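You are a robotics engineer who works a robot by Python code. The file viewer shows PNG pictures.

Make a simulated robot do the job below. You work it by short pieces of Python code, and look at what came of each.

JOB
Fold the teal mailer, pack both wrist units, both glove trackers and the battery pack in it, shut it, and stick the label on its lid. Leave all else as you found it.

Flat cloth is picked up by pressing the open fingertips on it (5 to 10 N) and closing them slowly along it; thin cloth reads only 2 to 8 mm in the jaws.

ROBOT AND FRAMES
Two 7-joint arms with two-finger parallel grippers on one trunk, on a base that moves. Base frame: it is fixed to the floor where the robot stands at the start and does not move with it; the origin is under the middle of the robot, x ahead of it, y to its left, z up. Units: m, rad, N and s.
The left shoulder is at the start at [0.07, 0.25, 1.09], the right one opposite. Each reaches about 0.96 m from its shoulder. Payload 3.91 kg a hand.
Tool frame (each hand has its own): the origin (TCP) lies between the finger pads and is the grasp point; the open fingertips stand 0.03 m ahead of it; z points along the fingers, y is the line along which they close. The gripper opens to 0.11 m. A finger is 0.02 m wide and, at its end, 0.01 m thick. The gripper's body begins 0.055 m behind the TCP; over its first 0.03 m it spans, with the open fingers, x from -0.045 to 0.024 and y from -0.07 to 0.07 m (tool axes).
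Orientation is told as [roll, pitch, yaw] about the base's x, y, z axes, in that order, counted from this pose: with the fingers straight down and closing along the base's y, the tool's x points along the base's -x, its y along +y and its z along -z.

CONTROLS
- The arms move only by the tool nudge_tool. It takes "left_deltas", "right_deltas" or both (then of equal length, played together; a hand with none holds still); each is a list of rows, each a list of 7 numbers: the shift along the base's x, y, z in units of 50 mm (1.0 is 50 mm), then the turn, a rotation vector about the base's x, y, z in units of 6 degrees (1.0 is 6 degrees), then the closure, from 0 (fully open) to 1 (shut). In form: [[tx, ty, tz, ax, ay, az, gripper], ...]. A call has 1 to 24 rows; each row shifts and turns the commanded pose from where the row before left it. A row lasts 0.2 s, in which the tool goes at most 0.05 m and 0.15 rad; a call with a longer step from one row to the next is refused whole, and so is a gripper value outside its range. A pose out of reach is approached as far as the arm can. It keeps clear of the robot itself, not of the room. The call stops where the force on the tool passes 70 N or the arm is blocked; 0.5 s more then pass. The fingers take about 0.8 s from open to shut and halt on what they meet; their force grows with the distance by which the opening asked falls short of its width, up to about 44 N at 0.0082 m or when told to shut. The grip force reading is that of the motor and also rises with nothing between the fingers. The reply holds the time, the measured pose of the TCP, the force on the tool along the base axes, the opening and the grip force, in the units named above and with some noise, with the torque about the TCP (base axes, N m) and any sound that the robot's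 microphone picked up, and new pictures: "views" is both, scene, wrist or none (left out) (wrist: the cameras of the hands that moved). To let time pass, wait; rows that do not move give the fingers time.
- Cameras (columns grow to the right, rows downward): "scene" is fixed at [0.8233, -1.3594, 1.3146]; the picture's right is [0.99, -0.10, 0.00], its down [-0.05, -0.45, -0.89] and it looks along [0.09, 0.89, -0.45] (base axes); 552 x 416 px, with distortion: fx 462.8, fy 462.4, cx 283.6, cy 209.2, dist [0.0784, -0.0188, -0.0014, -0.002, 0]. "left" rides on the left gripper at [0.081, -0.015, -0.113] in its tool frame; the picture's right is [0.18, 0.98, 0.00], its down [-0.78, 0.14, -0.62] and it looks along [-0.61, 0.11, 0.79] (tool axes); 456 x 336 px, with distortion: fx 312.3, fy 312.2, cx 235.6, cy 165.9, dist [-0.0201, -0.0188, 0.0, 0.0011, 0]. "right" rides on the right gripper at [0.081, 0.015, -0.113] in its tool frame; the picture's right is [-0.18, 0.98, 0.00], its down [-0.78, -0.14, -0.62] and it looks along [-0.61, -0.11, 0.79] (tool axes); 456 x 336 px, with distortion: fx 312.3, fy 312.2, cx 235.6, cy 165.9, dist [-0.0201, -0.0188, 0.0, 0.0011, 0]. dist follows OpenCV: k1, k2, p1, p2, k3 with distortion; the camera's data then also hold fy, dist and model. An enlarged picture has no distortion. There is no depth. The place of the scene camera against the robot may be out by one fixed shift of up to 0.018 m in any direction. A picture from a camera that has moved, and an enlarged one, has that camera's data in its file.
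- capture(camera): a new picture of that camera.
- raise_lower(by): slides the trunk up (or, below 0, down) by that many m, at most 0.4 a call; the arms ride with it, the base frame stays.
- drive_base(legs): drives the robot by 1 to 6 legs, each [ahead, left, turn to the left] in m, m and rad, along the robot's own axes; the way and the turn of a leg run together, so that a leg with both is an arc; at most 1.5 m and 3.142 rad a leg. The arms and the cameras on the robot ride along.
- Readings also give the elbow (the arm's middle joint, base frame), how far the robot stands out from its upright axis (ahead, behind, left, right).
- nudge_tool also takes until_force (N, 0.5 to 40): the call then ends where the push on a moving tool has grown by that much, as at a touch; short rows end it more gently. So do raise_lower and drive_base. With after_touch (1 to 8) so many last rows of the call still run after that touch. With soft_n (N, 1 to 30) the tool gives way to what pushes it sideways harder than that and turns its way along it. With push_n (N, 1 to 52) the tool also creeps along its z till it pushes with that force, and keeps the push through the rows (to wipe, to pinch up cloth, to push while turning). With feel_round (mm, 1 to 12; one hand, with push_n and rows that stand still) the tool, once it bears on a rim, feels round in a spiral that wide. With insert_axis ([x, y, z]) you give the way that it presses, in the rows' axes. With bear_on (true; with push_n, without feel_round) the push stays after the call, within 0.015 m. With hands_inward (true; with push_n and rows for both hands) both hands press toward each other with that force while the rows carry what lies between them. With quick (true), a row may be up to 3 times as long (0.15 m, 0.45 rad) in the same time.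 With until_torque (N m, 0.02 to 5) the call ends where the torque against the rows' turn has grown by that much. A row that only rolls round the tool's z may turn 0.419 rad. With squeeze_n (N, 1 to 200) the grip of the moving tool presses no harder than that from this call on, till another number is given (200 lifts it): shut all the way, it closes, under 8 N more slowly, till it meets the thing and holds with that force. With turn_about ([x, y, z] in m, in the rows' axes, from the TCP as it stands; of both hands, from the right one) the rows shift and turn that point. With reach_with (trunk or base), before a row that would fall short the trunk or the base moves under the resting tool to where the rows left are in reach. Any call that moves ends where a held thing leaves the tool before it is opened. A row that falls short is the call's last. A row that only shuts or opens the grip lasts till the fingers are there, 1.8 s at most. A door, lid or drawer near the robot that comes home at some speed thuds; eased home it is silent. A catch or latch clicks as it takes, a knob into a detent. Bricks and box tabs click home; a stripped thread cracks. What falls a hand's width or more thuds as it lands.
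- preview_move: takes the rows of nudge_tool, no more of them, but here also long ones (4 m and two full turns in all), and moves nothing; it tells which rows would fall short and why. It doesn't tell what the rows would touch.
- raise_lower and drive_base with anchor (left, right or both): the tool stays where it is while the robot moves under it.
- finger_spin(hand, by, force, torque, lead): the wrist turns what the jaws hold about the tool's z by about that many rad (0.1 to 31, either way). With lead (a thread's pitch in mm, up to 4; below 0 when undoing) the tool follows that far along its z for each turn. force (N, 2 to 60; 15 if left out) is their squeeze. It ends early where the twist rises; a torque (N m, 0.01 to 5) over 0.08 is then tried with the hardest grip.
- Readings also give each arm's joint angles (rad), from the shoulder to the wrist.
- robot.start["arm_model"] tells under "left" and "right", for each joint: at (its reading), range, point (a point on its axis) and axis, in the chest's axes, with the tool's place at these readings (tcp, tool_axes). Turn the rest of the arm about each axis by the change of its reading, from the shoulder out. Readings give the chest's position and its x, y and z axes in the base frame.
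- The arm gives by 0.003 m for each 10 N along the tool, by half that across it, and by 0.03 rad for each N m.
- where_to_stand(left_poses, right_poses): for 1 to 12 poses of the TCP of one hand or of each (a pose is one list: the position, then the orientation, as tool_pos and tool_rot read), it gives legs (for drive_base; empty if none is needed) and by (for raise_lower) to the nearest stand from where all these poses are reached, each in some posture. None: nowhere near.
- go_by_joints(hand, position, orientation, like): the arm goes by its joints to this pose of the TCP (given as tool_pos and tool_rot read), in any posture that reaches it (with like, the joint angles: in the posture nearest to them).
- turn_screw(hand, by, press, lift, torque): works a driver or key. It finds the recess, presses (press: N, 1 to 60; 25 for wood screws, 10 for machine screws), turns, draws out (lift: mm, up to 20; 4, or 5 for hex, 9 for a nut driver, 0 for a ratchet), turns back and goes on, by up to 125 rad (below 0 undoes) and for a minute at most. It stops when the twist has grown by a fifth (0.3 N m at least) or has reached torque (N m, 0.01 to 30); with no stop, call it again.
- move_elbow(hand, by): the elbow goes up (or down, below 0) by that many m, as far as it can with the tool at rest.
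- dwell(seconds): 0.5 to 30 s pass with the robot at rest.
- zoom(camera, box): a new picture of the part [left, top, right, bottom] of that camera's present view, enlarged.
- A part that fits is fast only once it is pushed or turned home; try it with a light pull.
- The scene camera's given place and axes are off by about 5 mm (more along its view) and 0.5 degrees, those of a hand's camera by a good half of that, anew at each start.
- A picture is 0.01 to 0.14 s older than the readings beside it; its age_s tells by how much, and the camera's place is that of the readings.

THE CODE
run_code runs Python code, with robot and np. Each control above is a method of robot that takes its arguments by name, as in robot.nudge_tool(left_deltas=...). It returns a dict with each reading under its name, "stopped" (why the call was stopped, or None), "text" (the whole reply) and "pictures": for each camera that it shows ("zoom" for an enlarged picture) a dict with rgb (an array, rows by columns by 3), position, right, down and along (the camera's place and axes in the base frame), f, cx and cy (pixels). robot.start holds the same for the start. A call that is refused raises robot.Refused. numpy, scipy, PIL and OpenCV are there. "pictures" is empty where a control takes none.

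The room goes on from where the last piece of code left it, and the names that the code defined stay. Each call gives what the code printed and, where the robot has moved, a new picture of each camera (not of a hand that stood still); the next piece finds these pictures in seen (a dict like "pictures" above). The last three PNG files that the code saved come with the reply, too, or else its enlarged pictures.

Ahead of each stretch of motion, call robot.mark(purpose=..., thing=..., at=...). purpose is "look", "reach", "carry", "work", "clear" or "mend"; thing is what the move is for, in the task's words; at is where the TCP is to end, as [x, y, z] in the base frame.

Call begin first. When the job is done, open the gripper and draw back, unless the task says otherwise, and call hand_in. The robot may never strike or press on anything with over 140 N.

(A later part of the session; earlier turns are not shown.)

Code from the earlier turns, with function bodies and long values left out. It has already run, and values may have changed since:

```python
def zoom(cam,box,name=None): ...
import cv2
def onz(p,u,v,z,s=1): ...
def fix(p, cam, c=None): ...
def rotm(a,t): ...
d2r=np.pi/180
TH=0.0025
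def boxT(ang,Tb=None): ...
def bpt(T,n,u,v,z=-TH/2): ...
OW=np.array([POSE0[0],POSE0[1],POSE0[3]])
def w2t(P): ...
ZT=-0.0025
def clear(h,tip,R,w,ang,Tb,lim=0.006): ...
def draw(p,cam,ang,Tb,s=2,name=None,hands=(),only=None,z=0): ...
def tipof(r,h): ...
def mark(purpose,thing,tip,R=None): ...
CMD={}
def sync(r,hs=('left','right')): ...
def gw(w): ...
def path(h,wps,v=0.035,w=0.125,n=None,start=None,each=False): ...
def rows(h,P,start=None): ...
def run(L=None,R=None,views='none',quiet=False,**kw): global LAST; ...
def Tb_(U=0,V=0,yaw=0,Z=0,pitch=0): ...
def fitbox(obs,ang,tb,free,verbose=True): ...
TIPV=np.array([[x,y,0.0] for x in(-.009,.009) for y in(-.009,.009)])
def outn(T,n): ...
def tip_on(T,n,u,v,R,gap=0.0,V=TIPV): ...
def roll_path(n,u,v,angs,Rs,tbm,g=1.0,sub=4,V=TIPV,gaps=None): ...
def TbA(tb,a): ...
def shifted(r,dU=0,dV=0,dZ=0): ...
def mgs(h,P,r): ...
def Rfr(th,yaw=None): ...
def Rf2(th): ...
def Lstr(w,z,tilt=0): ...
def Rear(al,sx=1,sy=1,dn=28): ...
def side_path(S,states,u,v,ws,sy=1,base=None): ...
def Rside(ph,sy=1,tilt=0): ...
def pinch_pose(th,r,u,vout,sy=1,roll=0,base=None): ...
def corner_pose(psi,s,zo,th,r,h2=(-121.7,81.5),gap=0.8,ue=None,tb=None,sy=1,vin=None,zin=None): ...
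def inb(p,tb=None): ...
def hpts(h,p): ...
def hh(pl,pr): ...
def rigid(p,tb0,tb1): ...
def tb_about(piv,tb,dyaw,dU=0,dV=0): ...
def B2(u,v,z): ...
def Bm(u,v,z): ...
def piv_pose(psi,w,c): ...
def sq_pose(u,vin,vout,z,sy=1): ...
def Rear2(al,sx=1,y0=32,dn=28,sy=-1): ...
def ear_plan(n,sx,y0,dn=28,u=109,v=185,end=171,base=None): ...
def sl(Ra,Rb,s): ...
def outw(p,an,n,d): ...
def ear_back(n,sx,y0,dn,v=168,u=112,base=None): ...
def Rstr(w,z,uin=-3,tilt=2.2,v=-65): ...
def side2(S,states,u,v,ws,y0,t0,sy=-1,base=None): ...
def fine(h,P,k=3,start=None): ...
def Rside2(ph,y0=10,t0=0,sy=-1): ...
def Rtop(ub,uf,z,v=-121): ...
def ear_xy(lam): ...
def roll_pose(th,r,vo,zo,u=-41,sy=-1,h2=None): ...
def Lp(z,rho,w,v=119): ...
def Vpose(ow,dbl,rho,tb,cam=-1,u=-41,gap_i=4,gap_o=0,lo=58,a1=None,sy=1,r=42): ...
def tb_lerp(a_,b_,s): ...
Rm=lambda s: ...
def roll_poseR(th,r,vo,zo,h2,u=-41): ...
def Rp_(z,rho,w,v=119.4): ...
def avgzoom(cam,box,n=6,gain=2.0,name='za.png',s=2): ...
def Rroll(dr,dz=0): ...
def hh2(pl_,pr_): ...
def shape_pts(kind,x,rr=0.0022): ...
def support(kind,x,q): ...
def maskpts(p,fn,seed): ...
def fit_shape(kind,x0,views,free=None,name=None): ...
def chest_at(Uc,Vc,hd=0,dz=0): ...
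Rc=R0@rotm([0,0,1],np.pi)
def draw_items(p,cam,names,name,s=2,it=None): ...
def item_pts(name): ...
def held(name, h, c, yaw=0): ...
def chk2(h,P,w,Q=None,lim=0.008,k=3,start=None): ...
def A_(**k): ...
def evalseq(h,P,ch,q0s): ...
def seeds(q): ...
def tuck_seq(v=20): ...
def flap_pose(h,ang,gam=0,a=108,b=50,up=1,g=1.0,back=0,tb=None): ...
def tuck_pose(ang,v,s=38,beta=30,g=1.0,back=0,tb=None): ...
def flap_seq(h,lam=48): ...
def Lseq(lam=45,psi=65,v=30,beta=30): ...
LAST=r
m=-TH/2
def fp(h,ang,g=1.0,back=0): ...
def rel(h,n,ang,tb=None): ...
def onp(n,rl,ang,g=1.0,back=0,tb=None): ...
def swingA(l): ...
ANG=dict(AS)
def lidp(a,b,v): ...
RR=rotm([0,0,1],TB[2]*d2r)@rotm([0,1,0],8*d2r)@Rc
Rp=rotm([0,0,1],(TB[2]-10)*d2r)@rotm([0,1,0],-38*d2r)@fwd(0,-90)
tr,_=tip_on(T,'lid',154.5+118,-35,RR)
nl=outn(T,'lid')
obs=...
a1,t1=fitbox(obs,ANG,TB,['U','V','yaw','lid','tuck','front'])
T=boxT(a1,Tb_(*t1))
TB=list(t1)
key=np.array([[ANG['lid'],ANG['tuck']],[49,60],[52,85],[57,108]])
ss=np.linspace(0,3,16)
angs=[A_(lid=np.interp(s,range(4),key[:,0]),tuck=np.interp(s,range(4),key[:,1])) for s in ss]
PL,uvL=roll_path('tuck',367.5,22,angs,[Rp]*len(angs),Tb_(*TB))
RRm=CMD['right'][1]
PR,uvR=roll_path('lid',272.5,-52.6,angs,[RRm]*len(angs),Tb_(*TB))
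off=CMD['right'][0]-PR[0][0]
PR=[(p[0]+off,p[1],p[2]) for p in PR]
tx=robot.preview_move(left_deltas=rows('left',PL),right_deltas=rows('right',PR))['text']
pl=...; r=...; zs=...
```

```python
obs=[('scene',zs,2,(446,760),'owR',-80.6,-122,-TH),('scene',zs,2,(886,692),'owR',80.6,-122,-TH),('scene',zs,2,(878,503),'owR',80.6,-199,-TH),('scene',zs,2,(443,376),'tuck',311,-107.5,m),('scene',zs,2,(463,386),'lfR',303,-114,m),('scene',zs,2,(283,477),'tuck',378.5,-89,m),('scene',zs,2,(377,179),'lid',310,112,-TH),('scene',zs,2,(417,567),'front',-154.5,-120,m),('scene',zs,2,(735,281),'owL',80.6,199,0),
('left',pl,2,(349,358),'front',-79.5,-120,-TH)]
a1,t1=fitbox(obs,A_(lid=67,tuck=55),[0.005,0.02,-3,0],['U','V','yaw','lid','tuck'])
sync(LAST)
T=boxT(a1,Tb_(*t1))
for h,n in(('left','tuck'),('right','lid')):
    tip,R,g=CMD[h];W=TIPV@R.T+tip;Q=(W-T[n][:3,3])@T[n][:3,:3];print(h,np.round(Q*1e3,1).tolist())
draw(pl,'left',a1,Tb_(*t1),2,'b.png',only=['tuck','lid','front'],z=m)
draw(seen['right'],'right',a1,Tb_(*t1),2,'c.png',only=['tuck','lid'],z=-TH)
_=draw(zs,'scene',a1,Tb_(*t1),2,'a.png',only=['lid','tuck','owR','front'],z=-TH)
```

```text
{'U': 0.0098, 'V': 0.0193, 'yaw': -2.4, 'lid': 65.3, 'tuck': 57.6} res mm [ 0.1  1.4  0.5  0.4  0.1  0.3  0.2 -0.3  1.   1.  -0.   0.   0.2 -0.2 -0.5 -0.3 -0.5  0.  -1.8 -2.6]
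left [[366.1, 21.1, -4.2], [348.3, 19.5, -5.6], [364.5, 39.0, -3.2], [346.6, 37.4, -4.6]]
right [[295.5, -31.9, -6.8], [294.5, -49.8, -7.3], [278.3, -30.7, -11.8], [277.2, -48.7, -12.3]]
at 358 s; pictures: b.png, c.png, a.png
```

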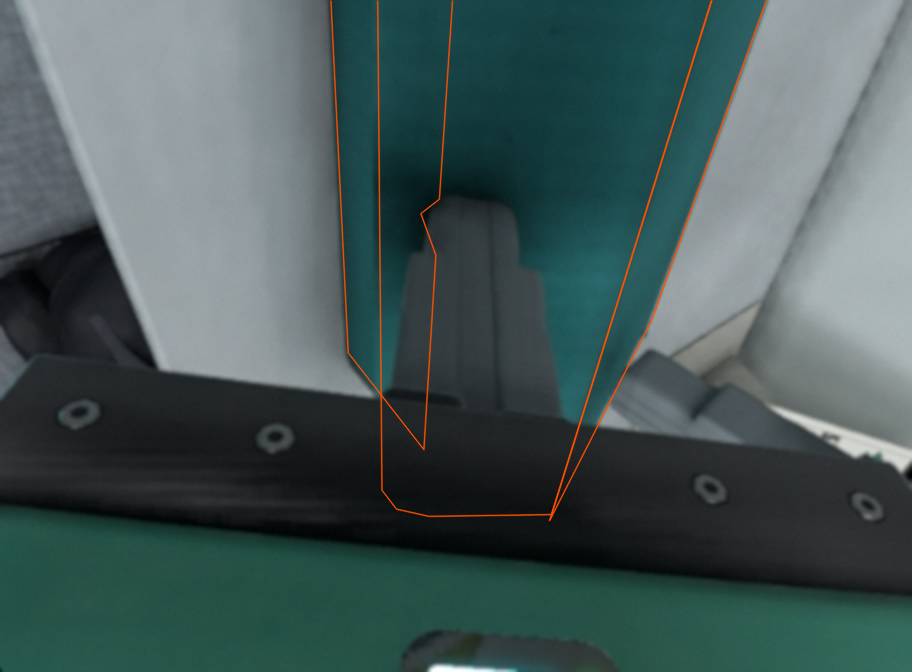

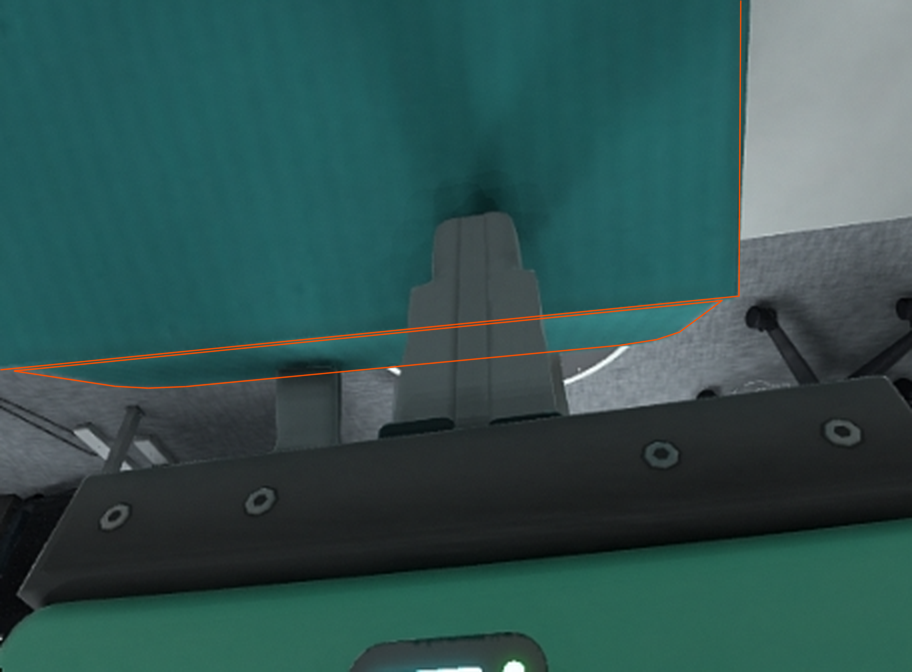

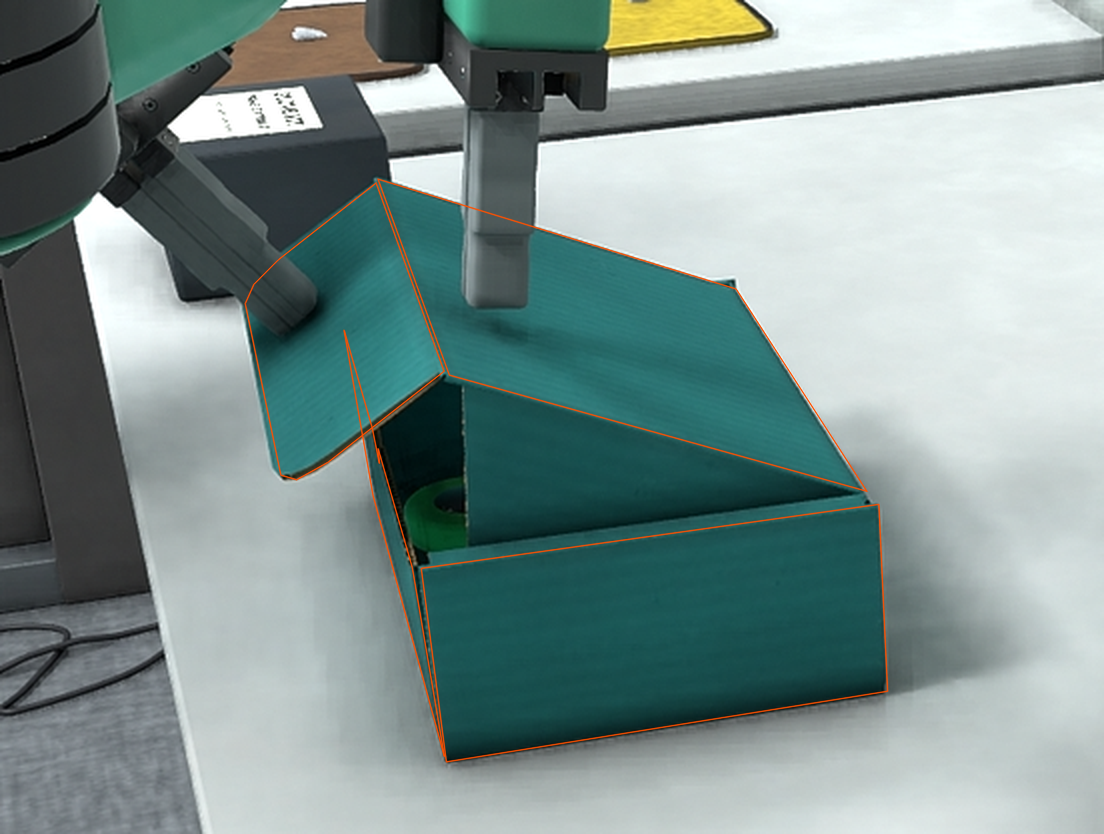

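```python
ANG.update(lid=a1['lid'],tuck=a1['tuck']);TB=list(t1);TB[0]-=0.0005;TB[1]-=0.001
RS=rotm([0,0,1],TB[2]*d2r)@rotm([0,1,0],-10*d2r)@Rc
print(np.round(RS[:,2],2))
# finger side (tool -x) touches the hinge edge (u=80.1,z=75) with a 1.5 mm gap
tS=Bm(80.1+1.5,0,75)+RS[:,0]*0.010+RS[:,2]*0.026
PR=path('right',[(Bm(-20,-30,146),sl(RRm,RS,0.2),gw(0.03)),(Bm(70,-8,112),sl(RRm,RS,0.8),gw(0.10)),(tS+[0.004,0,0.04],RS,gw(0.10)),(tS+[0.003,0,0.006],RS,None),(tS,RS,None)],v=0.028)
chk2('right',PR,None,None,0.014);print(len(PR),inb(tS),min(hh(CMD['left'],b) for b in PR))
print(clear('right',tS,RS,0.10,A_(lid=55),Tb_(*TB),0.03))
tx=robot.preview_move(right_deltas=rows('right',PR))['text'];print(tx)
```

```text
[ 0.17 -0.01 -0.98]
right {'tip+/lid': (np.float64(3.1), 7.7), 'tip-/lid': (np.float64(3.1), 7.7), 'tip+/back': (np.float64(2.2), 7.7), 'tip-/back': (np.float64(2.2), 7.7), 'fin+/back': (np.float64(2.2), 7.7), 'fin+/lid': (np.float64(2.2), 7.7), 'fin-/back': (np.float64(2.2), 7.7), 'fin-/lid': (np.float64(2.2), 7.7)}
 margins [0.35 0.41 0.46 0.51 0.51 0.47 0.45 0.45] q [ 1.49  0.05 -1.68  0.86 -1.69  1.32  0.88] min|q6| 1.32
8 [96.   0.  51.1] 0.06399325511557004
['tip+/back:2', 'tip+/lid:3', 'fin+/back:2', 'fin+/lid:2', 'tip-/back:2', 'tip-/lid:3', 'fin-/back:2', 'fin-/lid:2', 'body/lid:24']
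every row is in reach
at 358 s; pictures: scene
```

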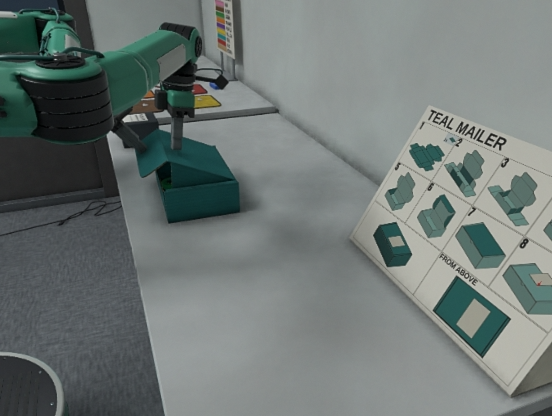

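```python
mark('mend','back wall of the mailer (stop against sliding)',tS,RS)
r=run(R=PR,views='both')
print(np.round((tipof(r,'right')[0]-tS)*1e3,1))
pr=r['pictures']['right']
draw(pr,'right',ANG,Tb_(*TB),2,'c.png',only=['back','lid'],z=-TH)
zs=avgzoom('scene',[125,100,275,235],n=4,gain=1.6,name=None)
_=draw(zs,'scene',ANG,Tb_(*TB),2,'a.png',only=['lid','tuck','owR','front'],z=-TH)
```

```text
>> ['stops so far: 1, the hardest at 71 N']
t 359.9 stopped: None
left tip(T,mm) [-92.6  53.1 114.9] z [ 0.61 -0.09 -0.79] x [0.15 0.99 0.  ] F [-1.5  0.3  2.1] M [0.02 0.02 0.03] w 0.0 gf 34.2 q [ 1.51  0.5  -1.68  2.09  0.79 -1.42 -0.04]
right tip(T,mm) [104.4  12.8  53.4] z [ 0.17  0.   -0.98] x [ 0.98 -0.04  0.17] F [0.  0.  0.1] M [0.02 0.02 0.  ] w 0.1002 gf 0.0 q [ 1.46  0.08 -1.57  0.89 -1.79  1.37  0.88]
[-0.8 -1.4  2.3]
at 360 s; pictures: scene, right, c.png, a.png
```

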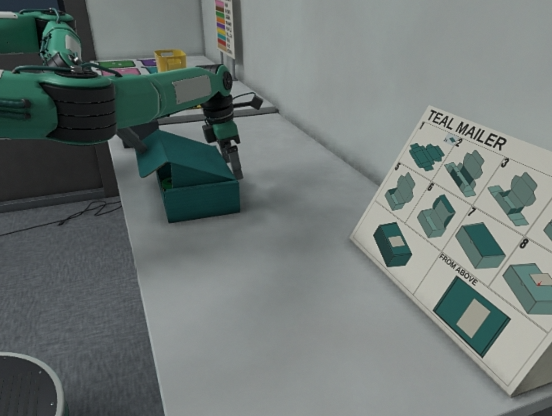

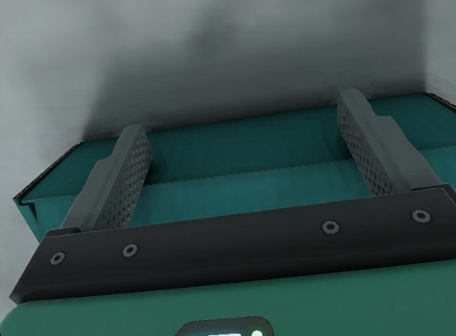

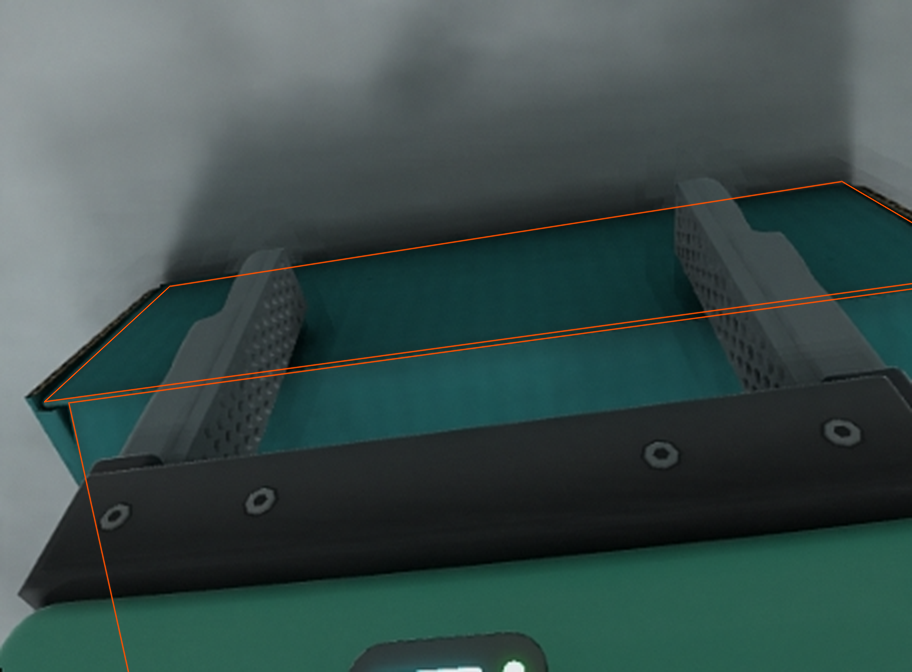

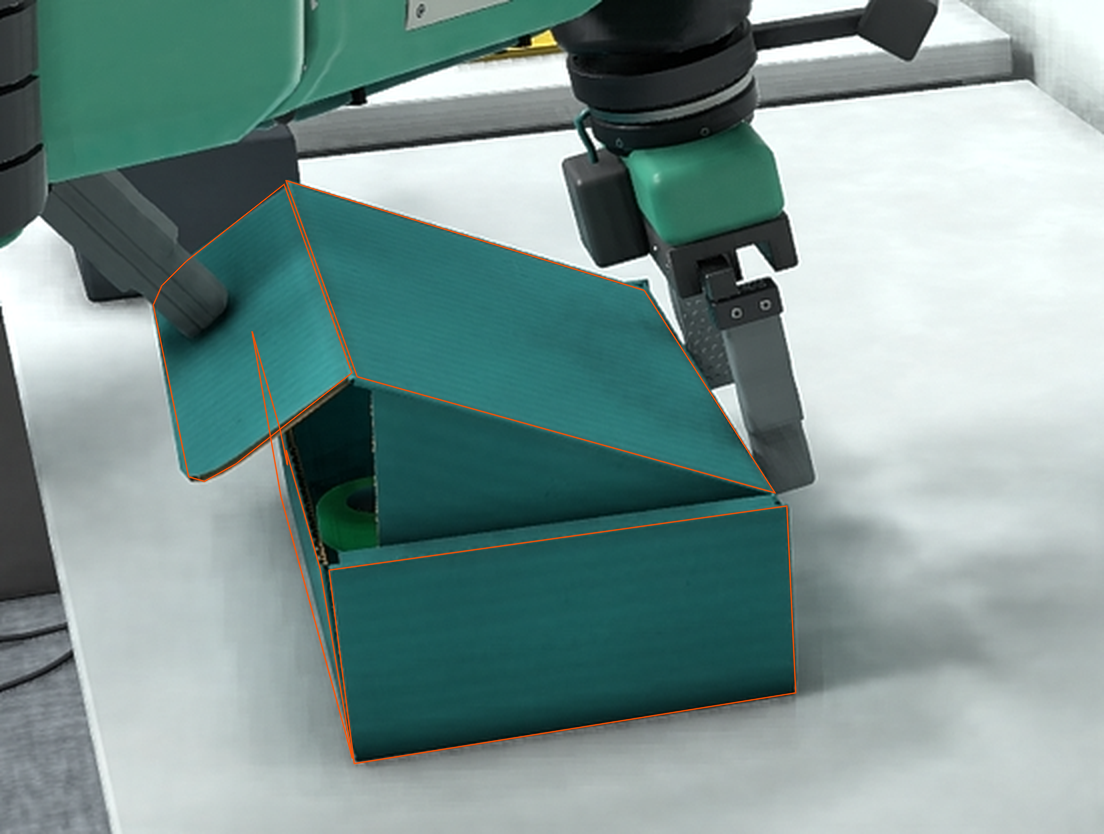

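```python
sync(LAST,['left'])
key=np.array([[ANG['lid'],ANG['tuck'],0],[65.3,70,3.5],[63,84,4.5],[60,96,5],[59,105,5]])
ss=np.linspace(0,4,13)
angs=[A_(lid=np.interp(s,range(5),key[:,0]),tuck=np.interp(s,range(5),key[:,1])) for s in ss]
P,uvL=roll_path('tuck',364.5,39,angs,[Rp]*len(angs),Tb_(*TB))
off=CMD['left'][0]-P[0][0];udir=Tb_(*TB)[:3,0];print(np.round(off*1e3,1),uvL)
PL=[(p[0]+off+udir*np.interp(s,range(5),key[:,2])/1e3,Rp,1.0) for p,s in zip(P,ss)][1:]
print([inb(p[0]).tolist() for p in PL[::2]],min(hh(a,CMD['right']) for a in PL))
mark('work','tuck of the mailer lid',PL[-1][0],Rp)
r=run(L=PL,views='both',until_force=10)
print(np.round((tipof(r,'left')[0]-PL[-1][0])*1e3,1))
AE=angs[-1];TE=list(TB);TE[0]+=0.003
pl=r['pictures']['left']
draw(pl,'left',AE,Tb_(*TE),2,'b.png',only=['tuck','lid','front'],z=m)
zs=avgzoom('scene',[125,100,275,235],n=4,gain=1.6,name=None)
_=draw(zs,'scene',AE,Tb_(*TE),2,'a.png',only=['lid','tuck','owR','front'],z=-TH)
```

```text
[-0.1  1.3  0.9] [346.5665  37.4594]
[[-99.9, 30.6, 111.7], [-94.1, 30.6, 107.6], [-88.0, 30.6, 108.0], [-81.7, 30.6, 109.7], [-75.4, 30.6, 112.7], [-71.4, 30.6, 112.9]] 0.09624141431173674
  >> ['stops so far: 1, the hardest at 71 N']
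t 362.7 stopped: None
left tip(T,mm) [-60.3  49.9 114.5] z [ 0.61 -0.09 -0.79] x [0.15 0.99 0.  ] F [-6.  -0.3  2.2] M [0.02 0.08 0.04] w 0.0 gf 33.7 q [ 1.52  0.49 -1.68  2.    0.8  -1.36 -0.1 ]
right tip(T,mm) [106.8  10.1  54.2] z [ 0.17 -0.   -0.98] x [ 0.98 -0.05  0.17] F [ 5.8 -0.4  0.8] M [ 0.02 -0.04 -0.27] w 0.1002 gf 0.1 q [ 1.46  0.07 -1.58  0.89 -1.79  1.37  0.89]
[-1.6 -1.8  1.3]
at 363 s; pictures: scene, left, b.png, a.png
```

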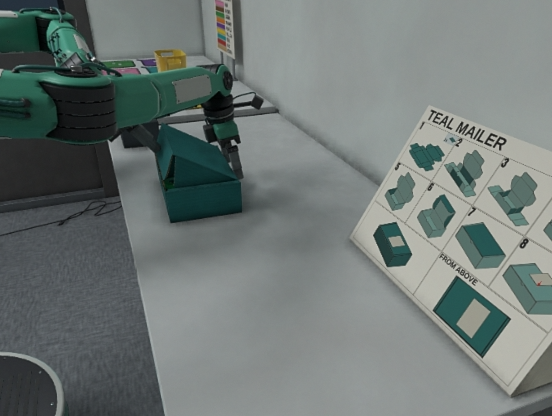

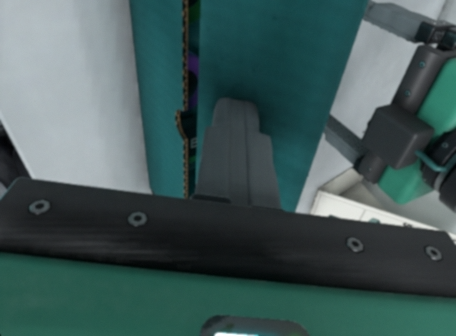

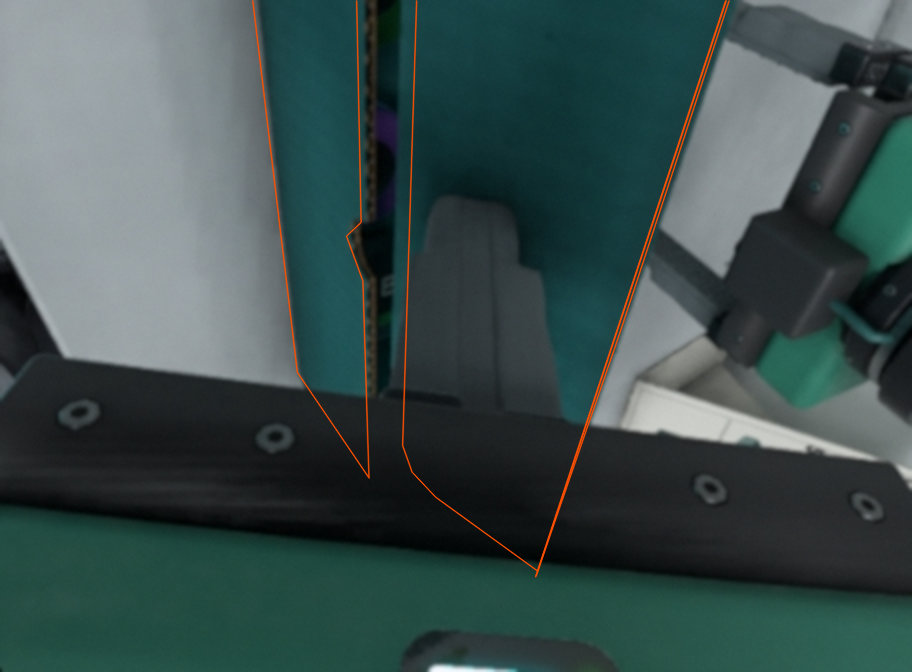

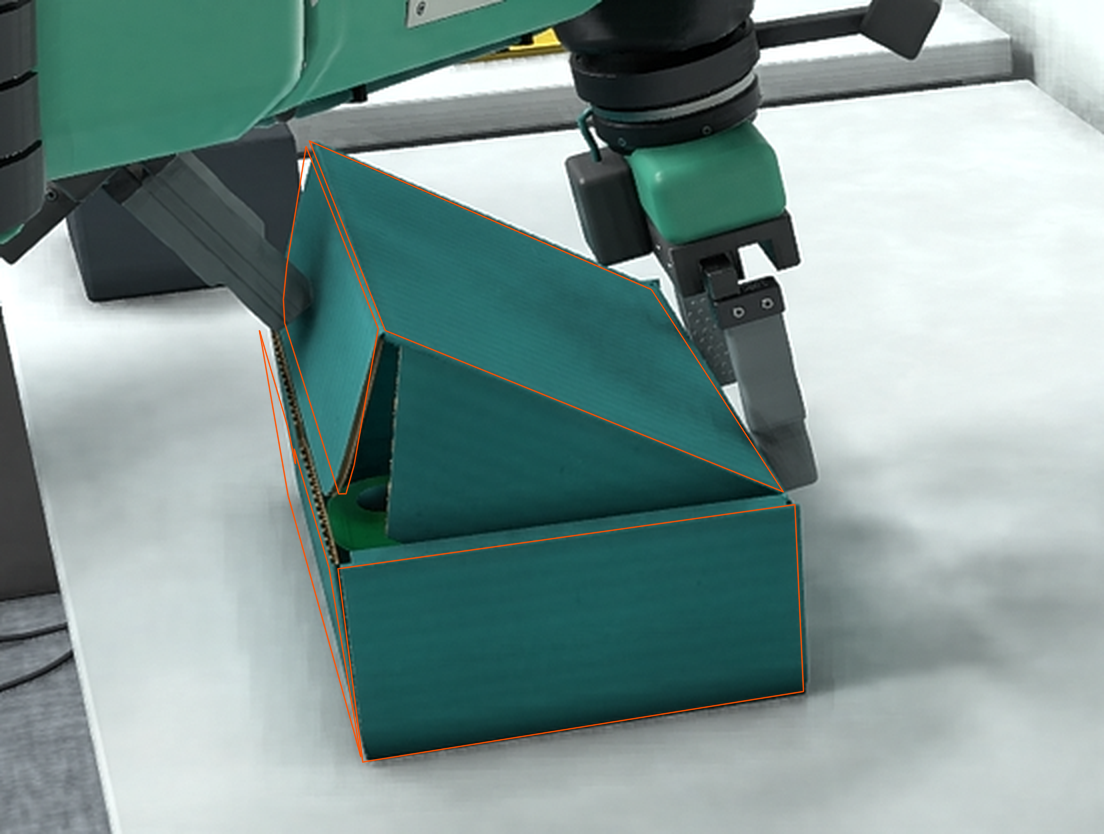

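```python
obs=[('scene',zs,2,(367,759),'owR',-80.6,-122,-TH),('scene',zs,2,(806,691),'owR',80.6,-122,-TH),('scene',zs,2,(799,503),'owR',80.6,-199,-TH),('scene',zs,2,(380,336),'tuck',311,-107.5,m),('scene',zs,2,(400,347),'lfR',303,-114,m),('scene',zs,2,(329,496),'tuck',378.5,-89,m),('scene',zs,2,(311,141),'lid',310,112,-TH),('scene',zs,2,(336,563),'front',-154.5,-120,m),('scene',zs,2,(659,281),'owL',80.6,199,0),('scene',zs,2,(274,332),'front',-154.5,120,m),
('left',pl,2,(298,373),'front',-79.5,-120,-TH),('left',pl,2,(371,222),'front',-154.5,11,m),('left',pl,2,(372,280),'front',-154.5,-11,m)]
a1,t1=fitbox(obs,AE,TE,['U','V','yaw','lid','tuck','front'])
T=boxT(a1,Tb_(*t1))
tip,R=tipof(LAST,'left');W=TIPV@R.T+tip;Q=(W-T['tuck'][:3,3])@T['tuck'][:3,:3];print(np.round(Q*1e3,1).tolist())
for l,t in[(a1['lid'],a1['tuck']),(61,107),(63,108),(65,108),(68,108),(69,108)]:
    Tx=boxT(dict(a1,lid=l,tuck=t),Tb_(*t1));print(round(l,1),round(t,1),'tuck tip',inb(bpt(Tx,'tuck',378.5,0,-TH),t1),'rim inner',inb(bpt(Tx,'front',-154.5,30,0),t1))
draw(pl,'left',a1,Tb_(*t1),2,'b.png',only=['tuck','lid','front'],z=m)
_=draw(zs,'scene',a1,Tb_(*t1),2,'a.png',only=['lid','tuck','owR','front'],z=m)
```

```text
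{'U': 0.0143, 'V': 0.0175, 'yaw': -2.9, 'lid': 59.6, 'tuck': 100.1, 'front': 89.0} res mm [-0.5  1.6  0.3  1.3 -0.3  0.8  0.8 -0.2  0.6  1.   0.1 -0.4  1.5  1.   0.9  0.8 -1.2  0.3 -0.7 -1.5 -0.7 -0.5 -0.3 -0.8 -0.4 -0.8]
[[359.4, 20.3, -13.4], [344.1, 18.9, -3.9], [358.8, 38.2, -11.6], [343.5, 36.8, -2.2]]
59.6 100.1 tuck tip [-80.4  -0.   87.3] rim inner [-79.6  30.   73.8]
61 107 tuck tip [-72.7   0.   81.1] rim inner [-79.6  30.   73.8]
63 108 tuck tip [-71.7   0.   75.6] rim inner [-79.6  30.   73.8]
65 108 tuck tip [-71.6  -0.   70.3] rim inner [-79.6  30.   73.8]
68 108 tuck tip [-71.3  -0.   62.4] rim inner [-79.6  30.   73.8]
69 108 tuck tip [-71.   -0.   59.8] rim inner [-79.6  30.   73.8]
at 363 s; pictures: b.png, a.png
```

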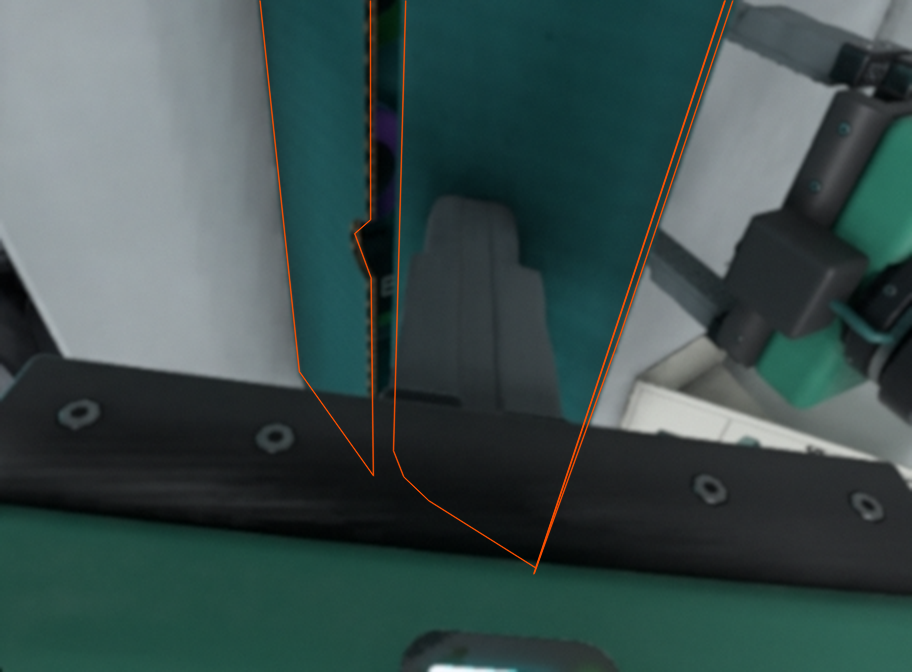

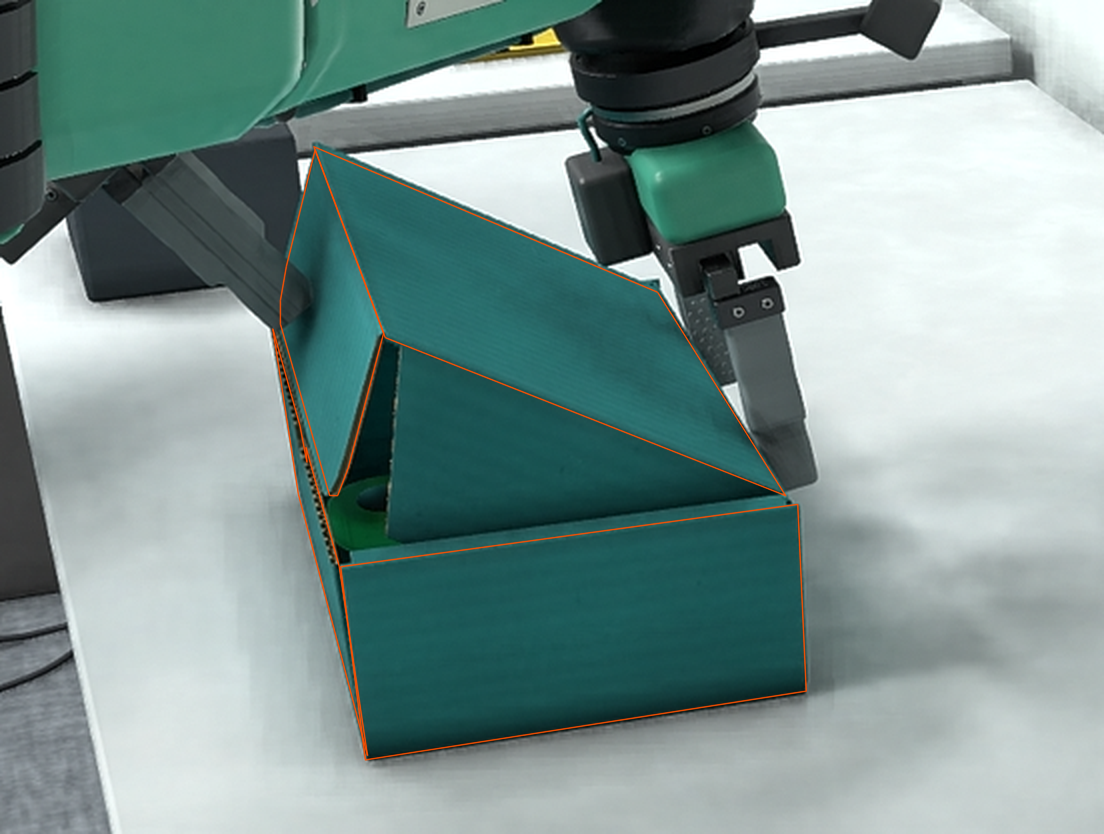

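```python
ANG.update({k:a1[k] for k in('lid','tuck','front')});TB=list(t1)
sync(LAST,['left'])
key=np.array([[ANG['lid'],ANG['tuck']],[60,108],[64,108.5],[68,108],[71,106]])
ss=np.linspace(0,4,9)
angs=[A_(lid=np.interp(s,range(5),key[:,0]),tuck=np.interp(s,range(5),key[:,1])) for s in ss]
P,uvL=roll_path('tuck',343.5,36.8,angs,[Rp]*len(angs),Tb_(*TB))
off=CMD['left'][0]-P[0][0];print(np.round(off*1e3,1),uvL)
PL=[(p[0]+off,Rp,1.0) for p in P][1:]
print([inb(p[0]).tolist() for p in PL],clear('left',PL[-1][0],Rp,0,angs[-1],Tb_(*TB),0.02))
mark('work','mailer lid',PL[-1][0],Rp)
r=run(L=PL,views='both',until_force=8)
print(np.round((tipof(r,'left')[0]-PL[-1][0])*1e3,1))
AE=angs[-1];TE=list(TB)
pl=r['pictures']['left']
draw(pl,'left',AE,Tb_(*TE),2,'b.png',only=['tuck','lid','front'],z=m)
zs=avgzoom('scene',[125,100,275,235],n=4,gain=1.6,name='c.png')
_=draw(zs,'scene',AE,Tb_(*TE),2,'a.png',only=['lid','tuck','owR','front'],z=m)
```

```text
[ 0.3 -0.  -0.2] [343.5  36.8]
[[-74.1, 28.6, 113.2], [-72.0, 28.6, 112.0], [-73.3, 28.6, 107.0], [-74.5, 28.6, 101.9], [-75.7, 28.6, 96.8], [-76.8, 28.6, 91.7], [-77.9, 28.6, 87.8], [-79.0, 28.6, 84.0]] ['tip+/front:9', 'tip+/tuck:-1', 'fin+/lid:15', 'fin+/tuck:9', 'tip-/front:5', 'tip-/tuck:6']
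  >> ['stops so far: 1, the hardest at 71 N']
t 364.8 stopped: None
left tip(T,mm) [-62.   48.6  83.3] z [ 0.61 -0.09 -0.79] x [ 0.15  0.99 -0.  ] F [-5.1  0.6  2.9] M [0.02 0.   0.01] w 0.0 gf 34.2 q [ 1.47  0.49 -1.71  1.99  0.74 -1.34 -0.08]
right tip(T,mm) [106.8  10.1  54.2] z [ 0.17 -0.   -0.98] x [ 0.98 -0.05  0.17] F [ 6.1 -0.5  0.7] M [-0.02 -0.02 -0.29] w 0.1002 gf 0.1 q [ 1.46  0.07 -1.58  0.89 -1.79  1.37  0.89]
[ 1.1 -1.4 -0.7]
at 365 s; pictures: scene, left, b.png, c.png, a.png
```

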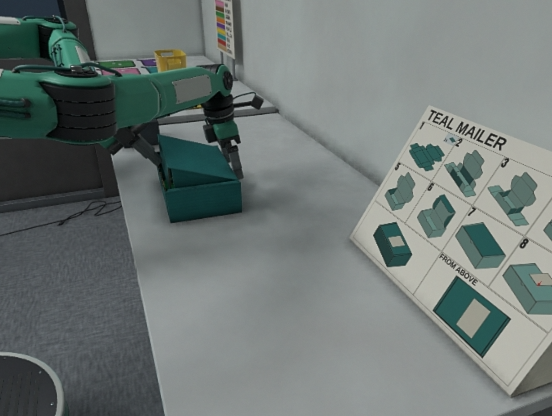

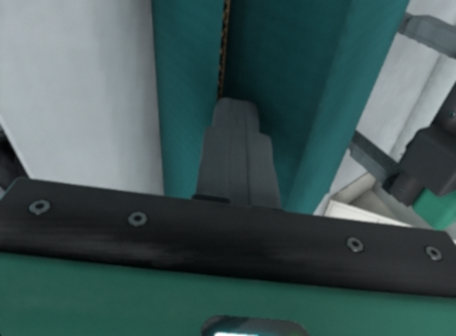

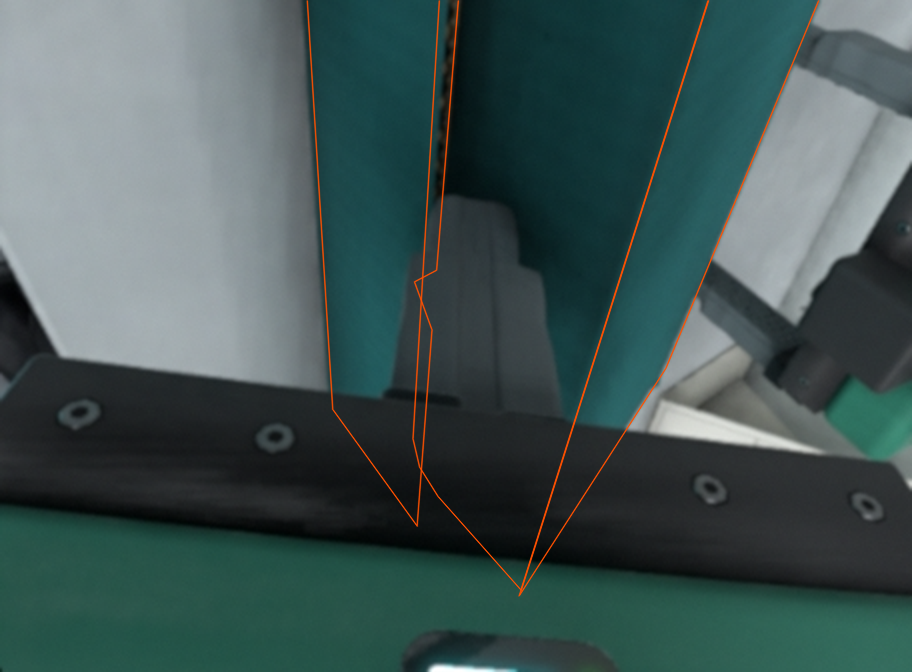

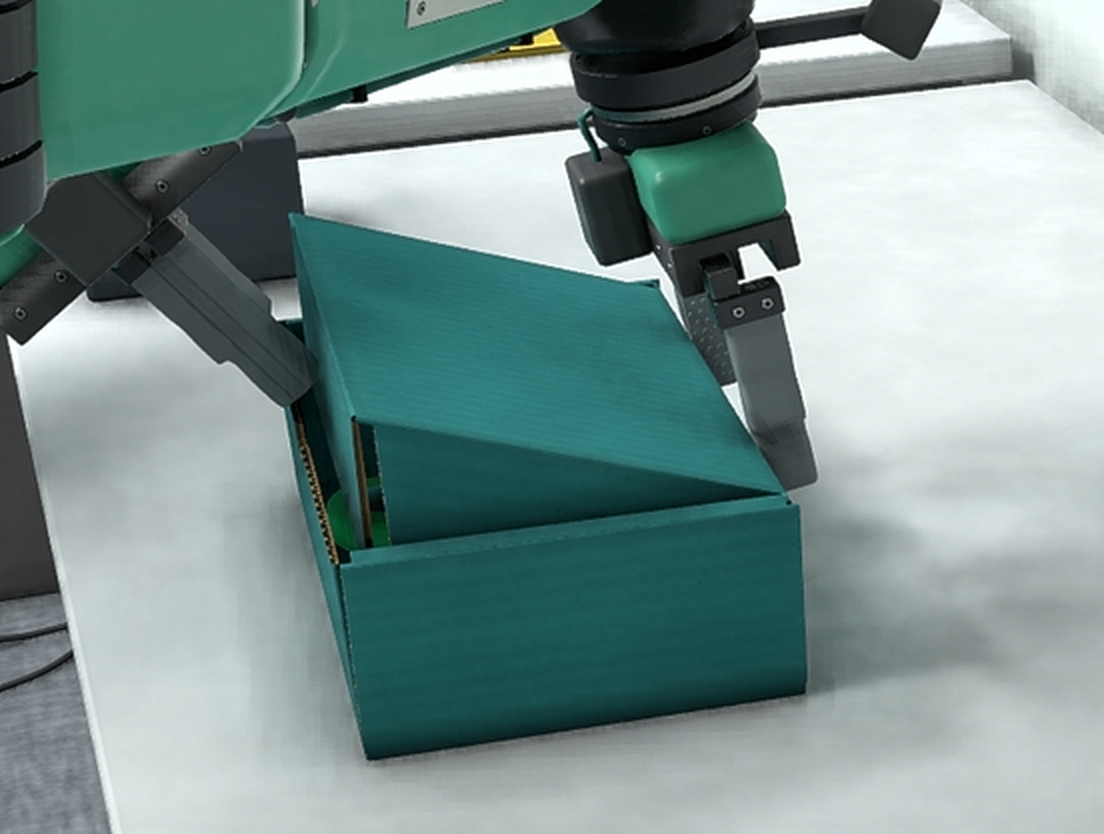

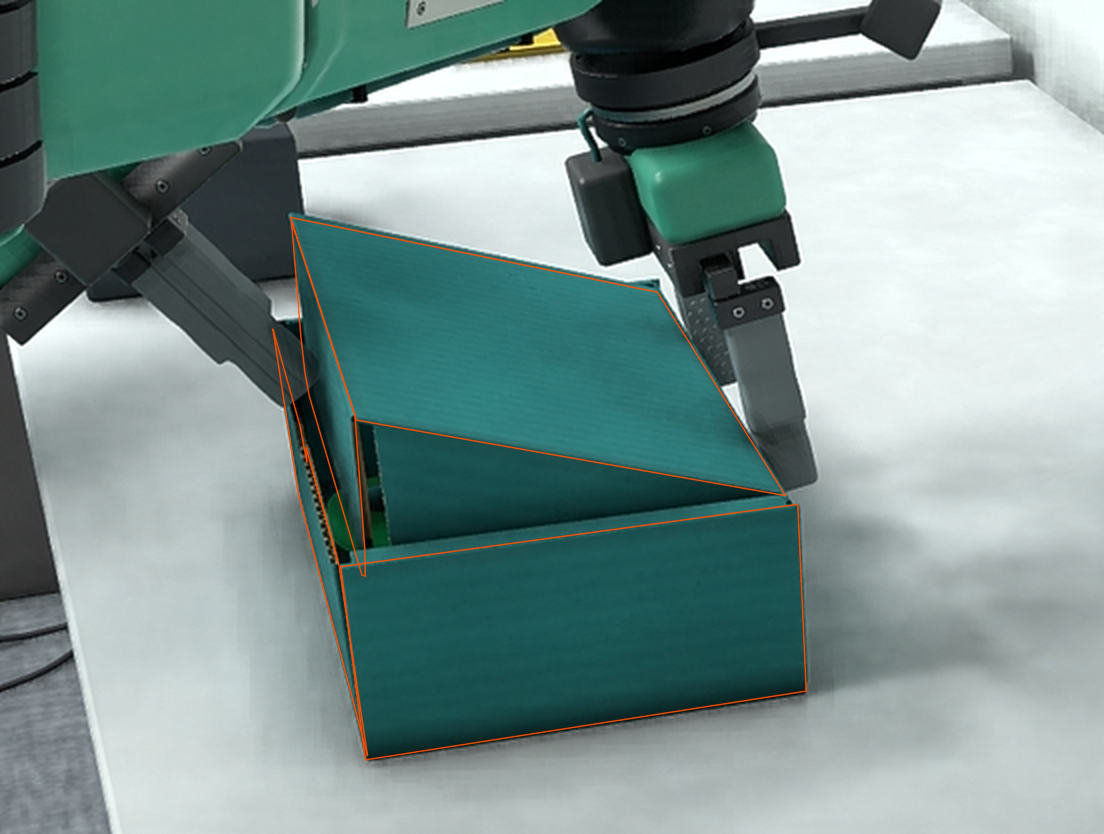

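```python
pz=zoom('scene',[120,40,280,240]);q=fix(pz,'scene')
for z in(0.0735,):
    C=np.array([w2t(onz(q,u,v,z+OW[2],2)) for u,v in[(171,350),(166,322),(322,307),(334,333)]]);print(z,np.round(C*1e3,1).tolist())
for u,v in[(238,450),(386,432)]: print(np.round(w2t(onz(q,u,v,ZT+OW[2],2))*1e3,1))
print(w2t([0.5314,0.1428,0.8745]))
zc=avgzoom('scene',[420,240,552,370],n=6,gain=1.4,name='a.png')
zc2=avgzoom('scene',[350,105,552,400],n=4,gain=1.4,name='b.png')
```

```text
0.0735 [[-152.9, 437.3, 73.5], [-151.8, 511.1, 73.5], [-38.1, 508.8, 73.5], [-38.5, 436.5, 73.5]]
[-119.2  424.    -2.5]
[-11.8 423.3  -2.5]
[-0.0381  0.5107  0.0734]
at 365 s; pictures: a.png, b.png
```

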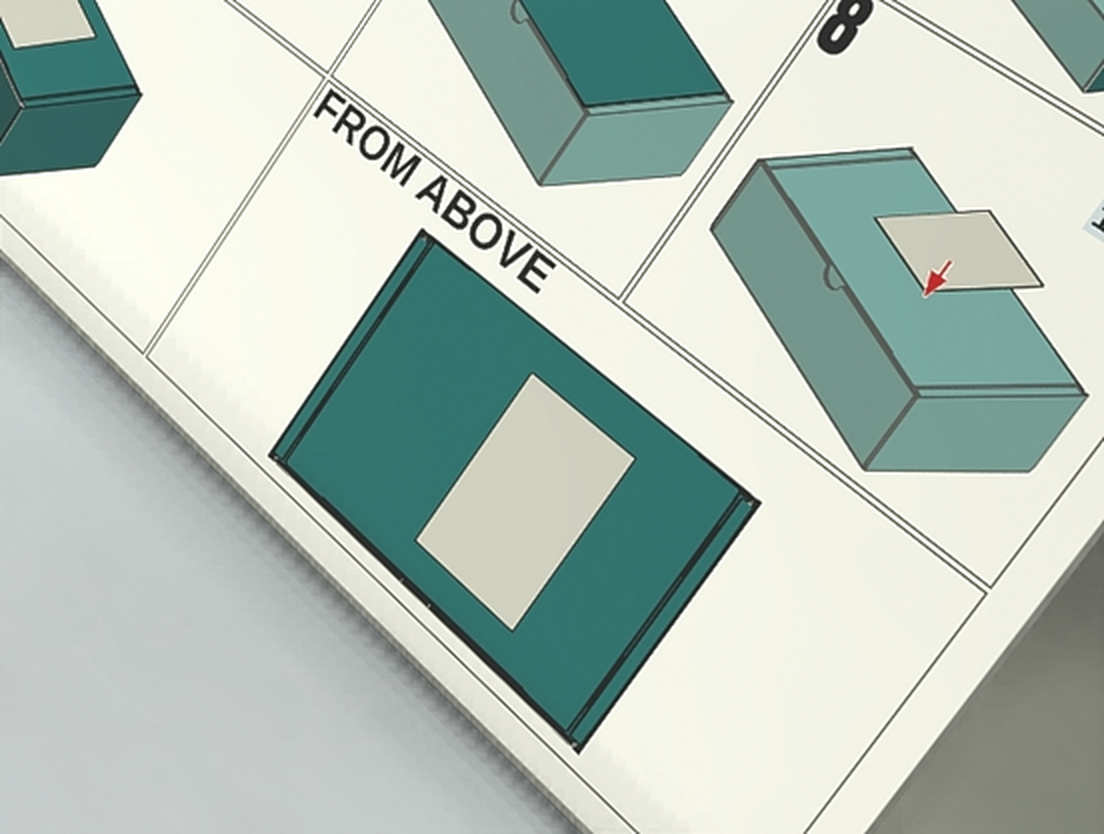

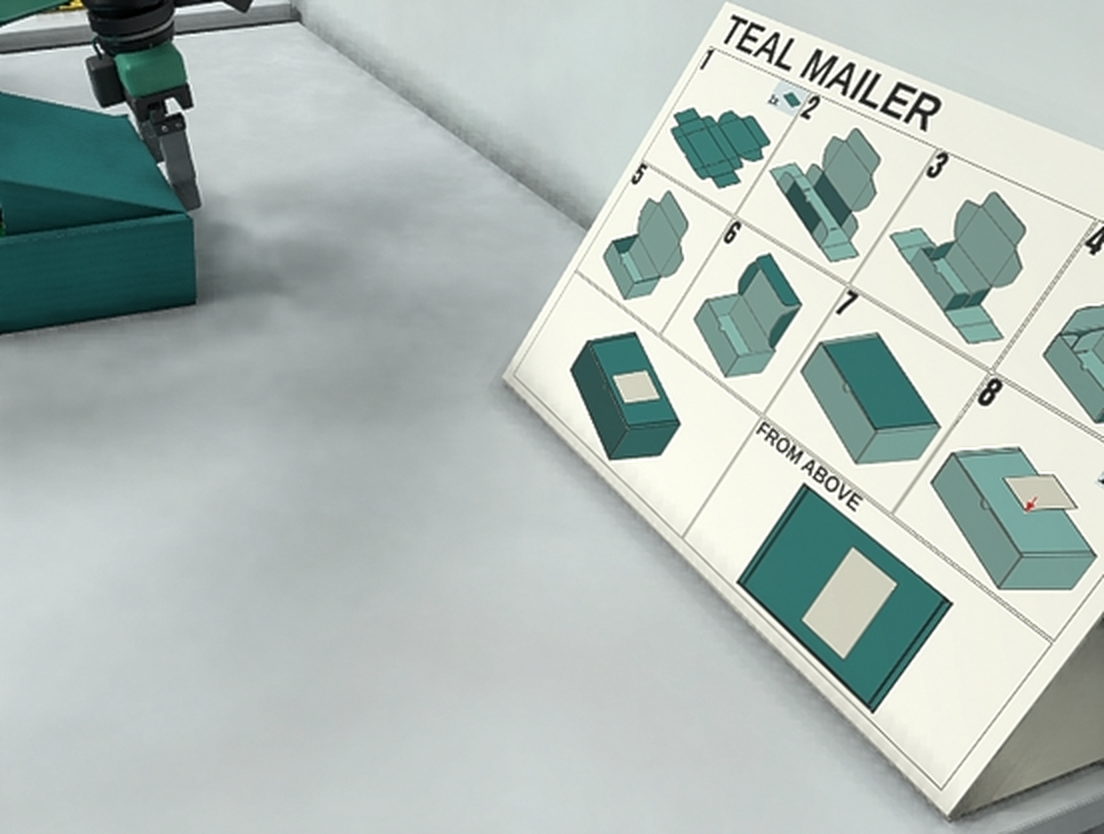

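```python
H=cv2.getPerspectiveTransform(np.float32([(422,230),(761,503),(579,751),(269,456)]),np.float32([(81,124.5),(81,-124.5),(-81,-124.5),(-81,124.5)]))
Lc=cv2.perspectiveTransform(np.float32([[(533,373),(635,459),(513,631),(415,539)]]),H)[0];print(np.round(Lc,1),Lc.mean(0))
ANG.update(lid=71,tuck=100.5)
sync(LAST)
udir=Tb_(*TB)[:3,0];vdir=Tb_(*TB)[:3,1]
c=CMD['left']
PL0=[(c[0]-udir*d/1e3+[0,0,z/1e3],Rp,1.0) for d,z in[(3,0.3),(6,0.8),(9,1.5),(13,4),(22,16)]]
RD=rotm([0,0,1],TB[2]*d2r)@Rc
T=boxT(ANG,Tb_(*TB));tr,_=tip_on(T,'lid',154.5+128,-10,RD);nl=outn(T,'lid');print(inb(tr))
cr=CMD['right']
PR=[cr]*3+path('right',[(cr[0]+udir*0.003+[0,0,0.035],cr[1],gw(0.09)),(Bm(70,-2,118),sl(cr[1],RD,0.4),gw(0.05)),(Bm(-20,-15,138),RD,1.0),(tr+nl*0.012,RD,1.0)],v=0.03)
chk2('right',PR[3:],None,None,0.012);print(len(PR))
for p in PL0: print(clear('left',p[0],p[1],0,ANG,Tb_(*TB),0.008))
```

```text
[[ 57.9  17.8]
 [ 57.1 -57.4]
 [-57.7 -58. ]
 [-57.3  18.7]] [ -0.0097 -19.7359]
[-33.1 -19.  115.5]
right {'tip+/back': (np.float64(1.3), 0.0), 'tip+/lid': (np.float64(1.3), 0.0), 'fin+/back': (np.float64(7.5), 0.0), 'fin+/lid': (np.float64(7.3), 0.0), 'tip-/back': (np.float64(1.7), 0.0), 'tip-/lid': (np.float64(1.9), 0.0), 'fin-/back': (np.float64(8.1), 0.0), 'fin-/lid': (np.float64(7.9), 0.0)}
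 margins [0.47 0.48 0.5  0.49 0.47 0.46 0.48] q [ 1.6   0.26 -1.62  1.34 -1.53  1.53  1.13] min|q6| 1.39
10
['tip+/tuck:-1', 'tip-/front:6', 'tip-/tuck:4']
['tip+/tuck:0', 'tip-/tuck:7']
['tip+/tuck:4']
['tip+/tuck:8']
[]
at 365 s; pictures: none, as the robot has not moved
```

```python
mark('reach','top of the mailer lid',PR[-1][0],RD)
r=run(L=PL0,R=PR,views='both')
zs=avgzoom('scene',[125,100,275,235],n=4,gain=1.6,name=None)
_=draw(zs,'scene',ANG,Tb_(*TB),2,'a.png',only=['lid','tuck','owR','front'],z=m)
```

```text
>> ['stops so far: 1, the hardest at 71 N']
t 367.9 stopped: None
left tip(T,mm) [-83.3  49.7  98.9] z [ 0.6  -0.09 -0.79] x [0.15 0.99 0.  ] F [-0.9  0.7  0.3] M [ 0.01 -0.01  0.01] w 0.0 gf 33.7 q [ 1.5   0.49 -1.71  2.05  0.77 -1.39 -0.04]
right tip(T,mm) [-20.    0.4 126.1] z [ 0. -0. -1.] x [ 1.   -0.04  0.  ] F [ 0.5  0.4 -1. ] M [ 0.    0.01 -0.03] w 0.0 gf 33.7 q [ 1.52  0.26 -1.51  1.37 -1.63  1.61  1.15]
at 368 s; pictures: scene, right, left, a.png
```

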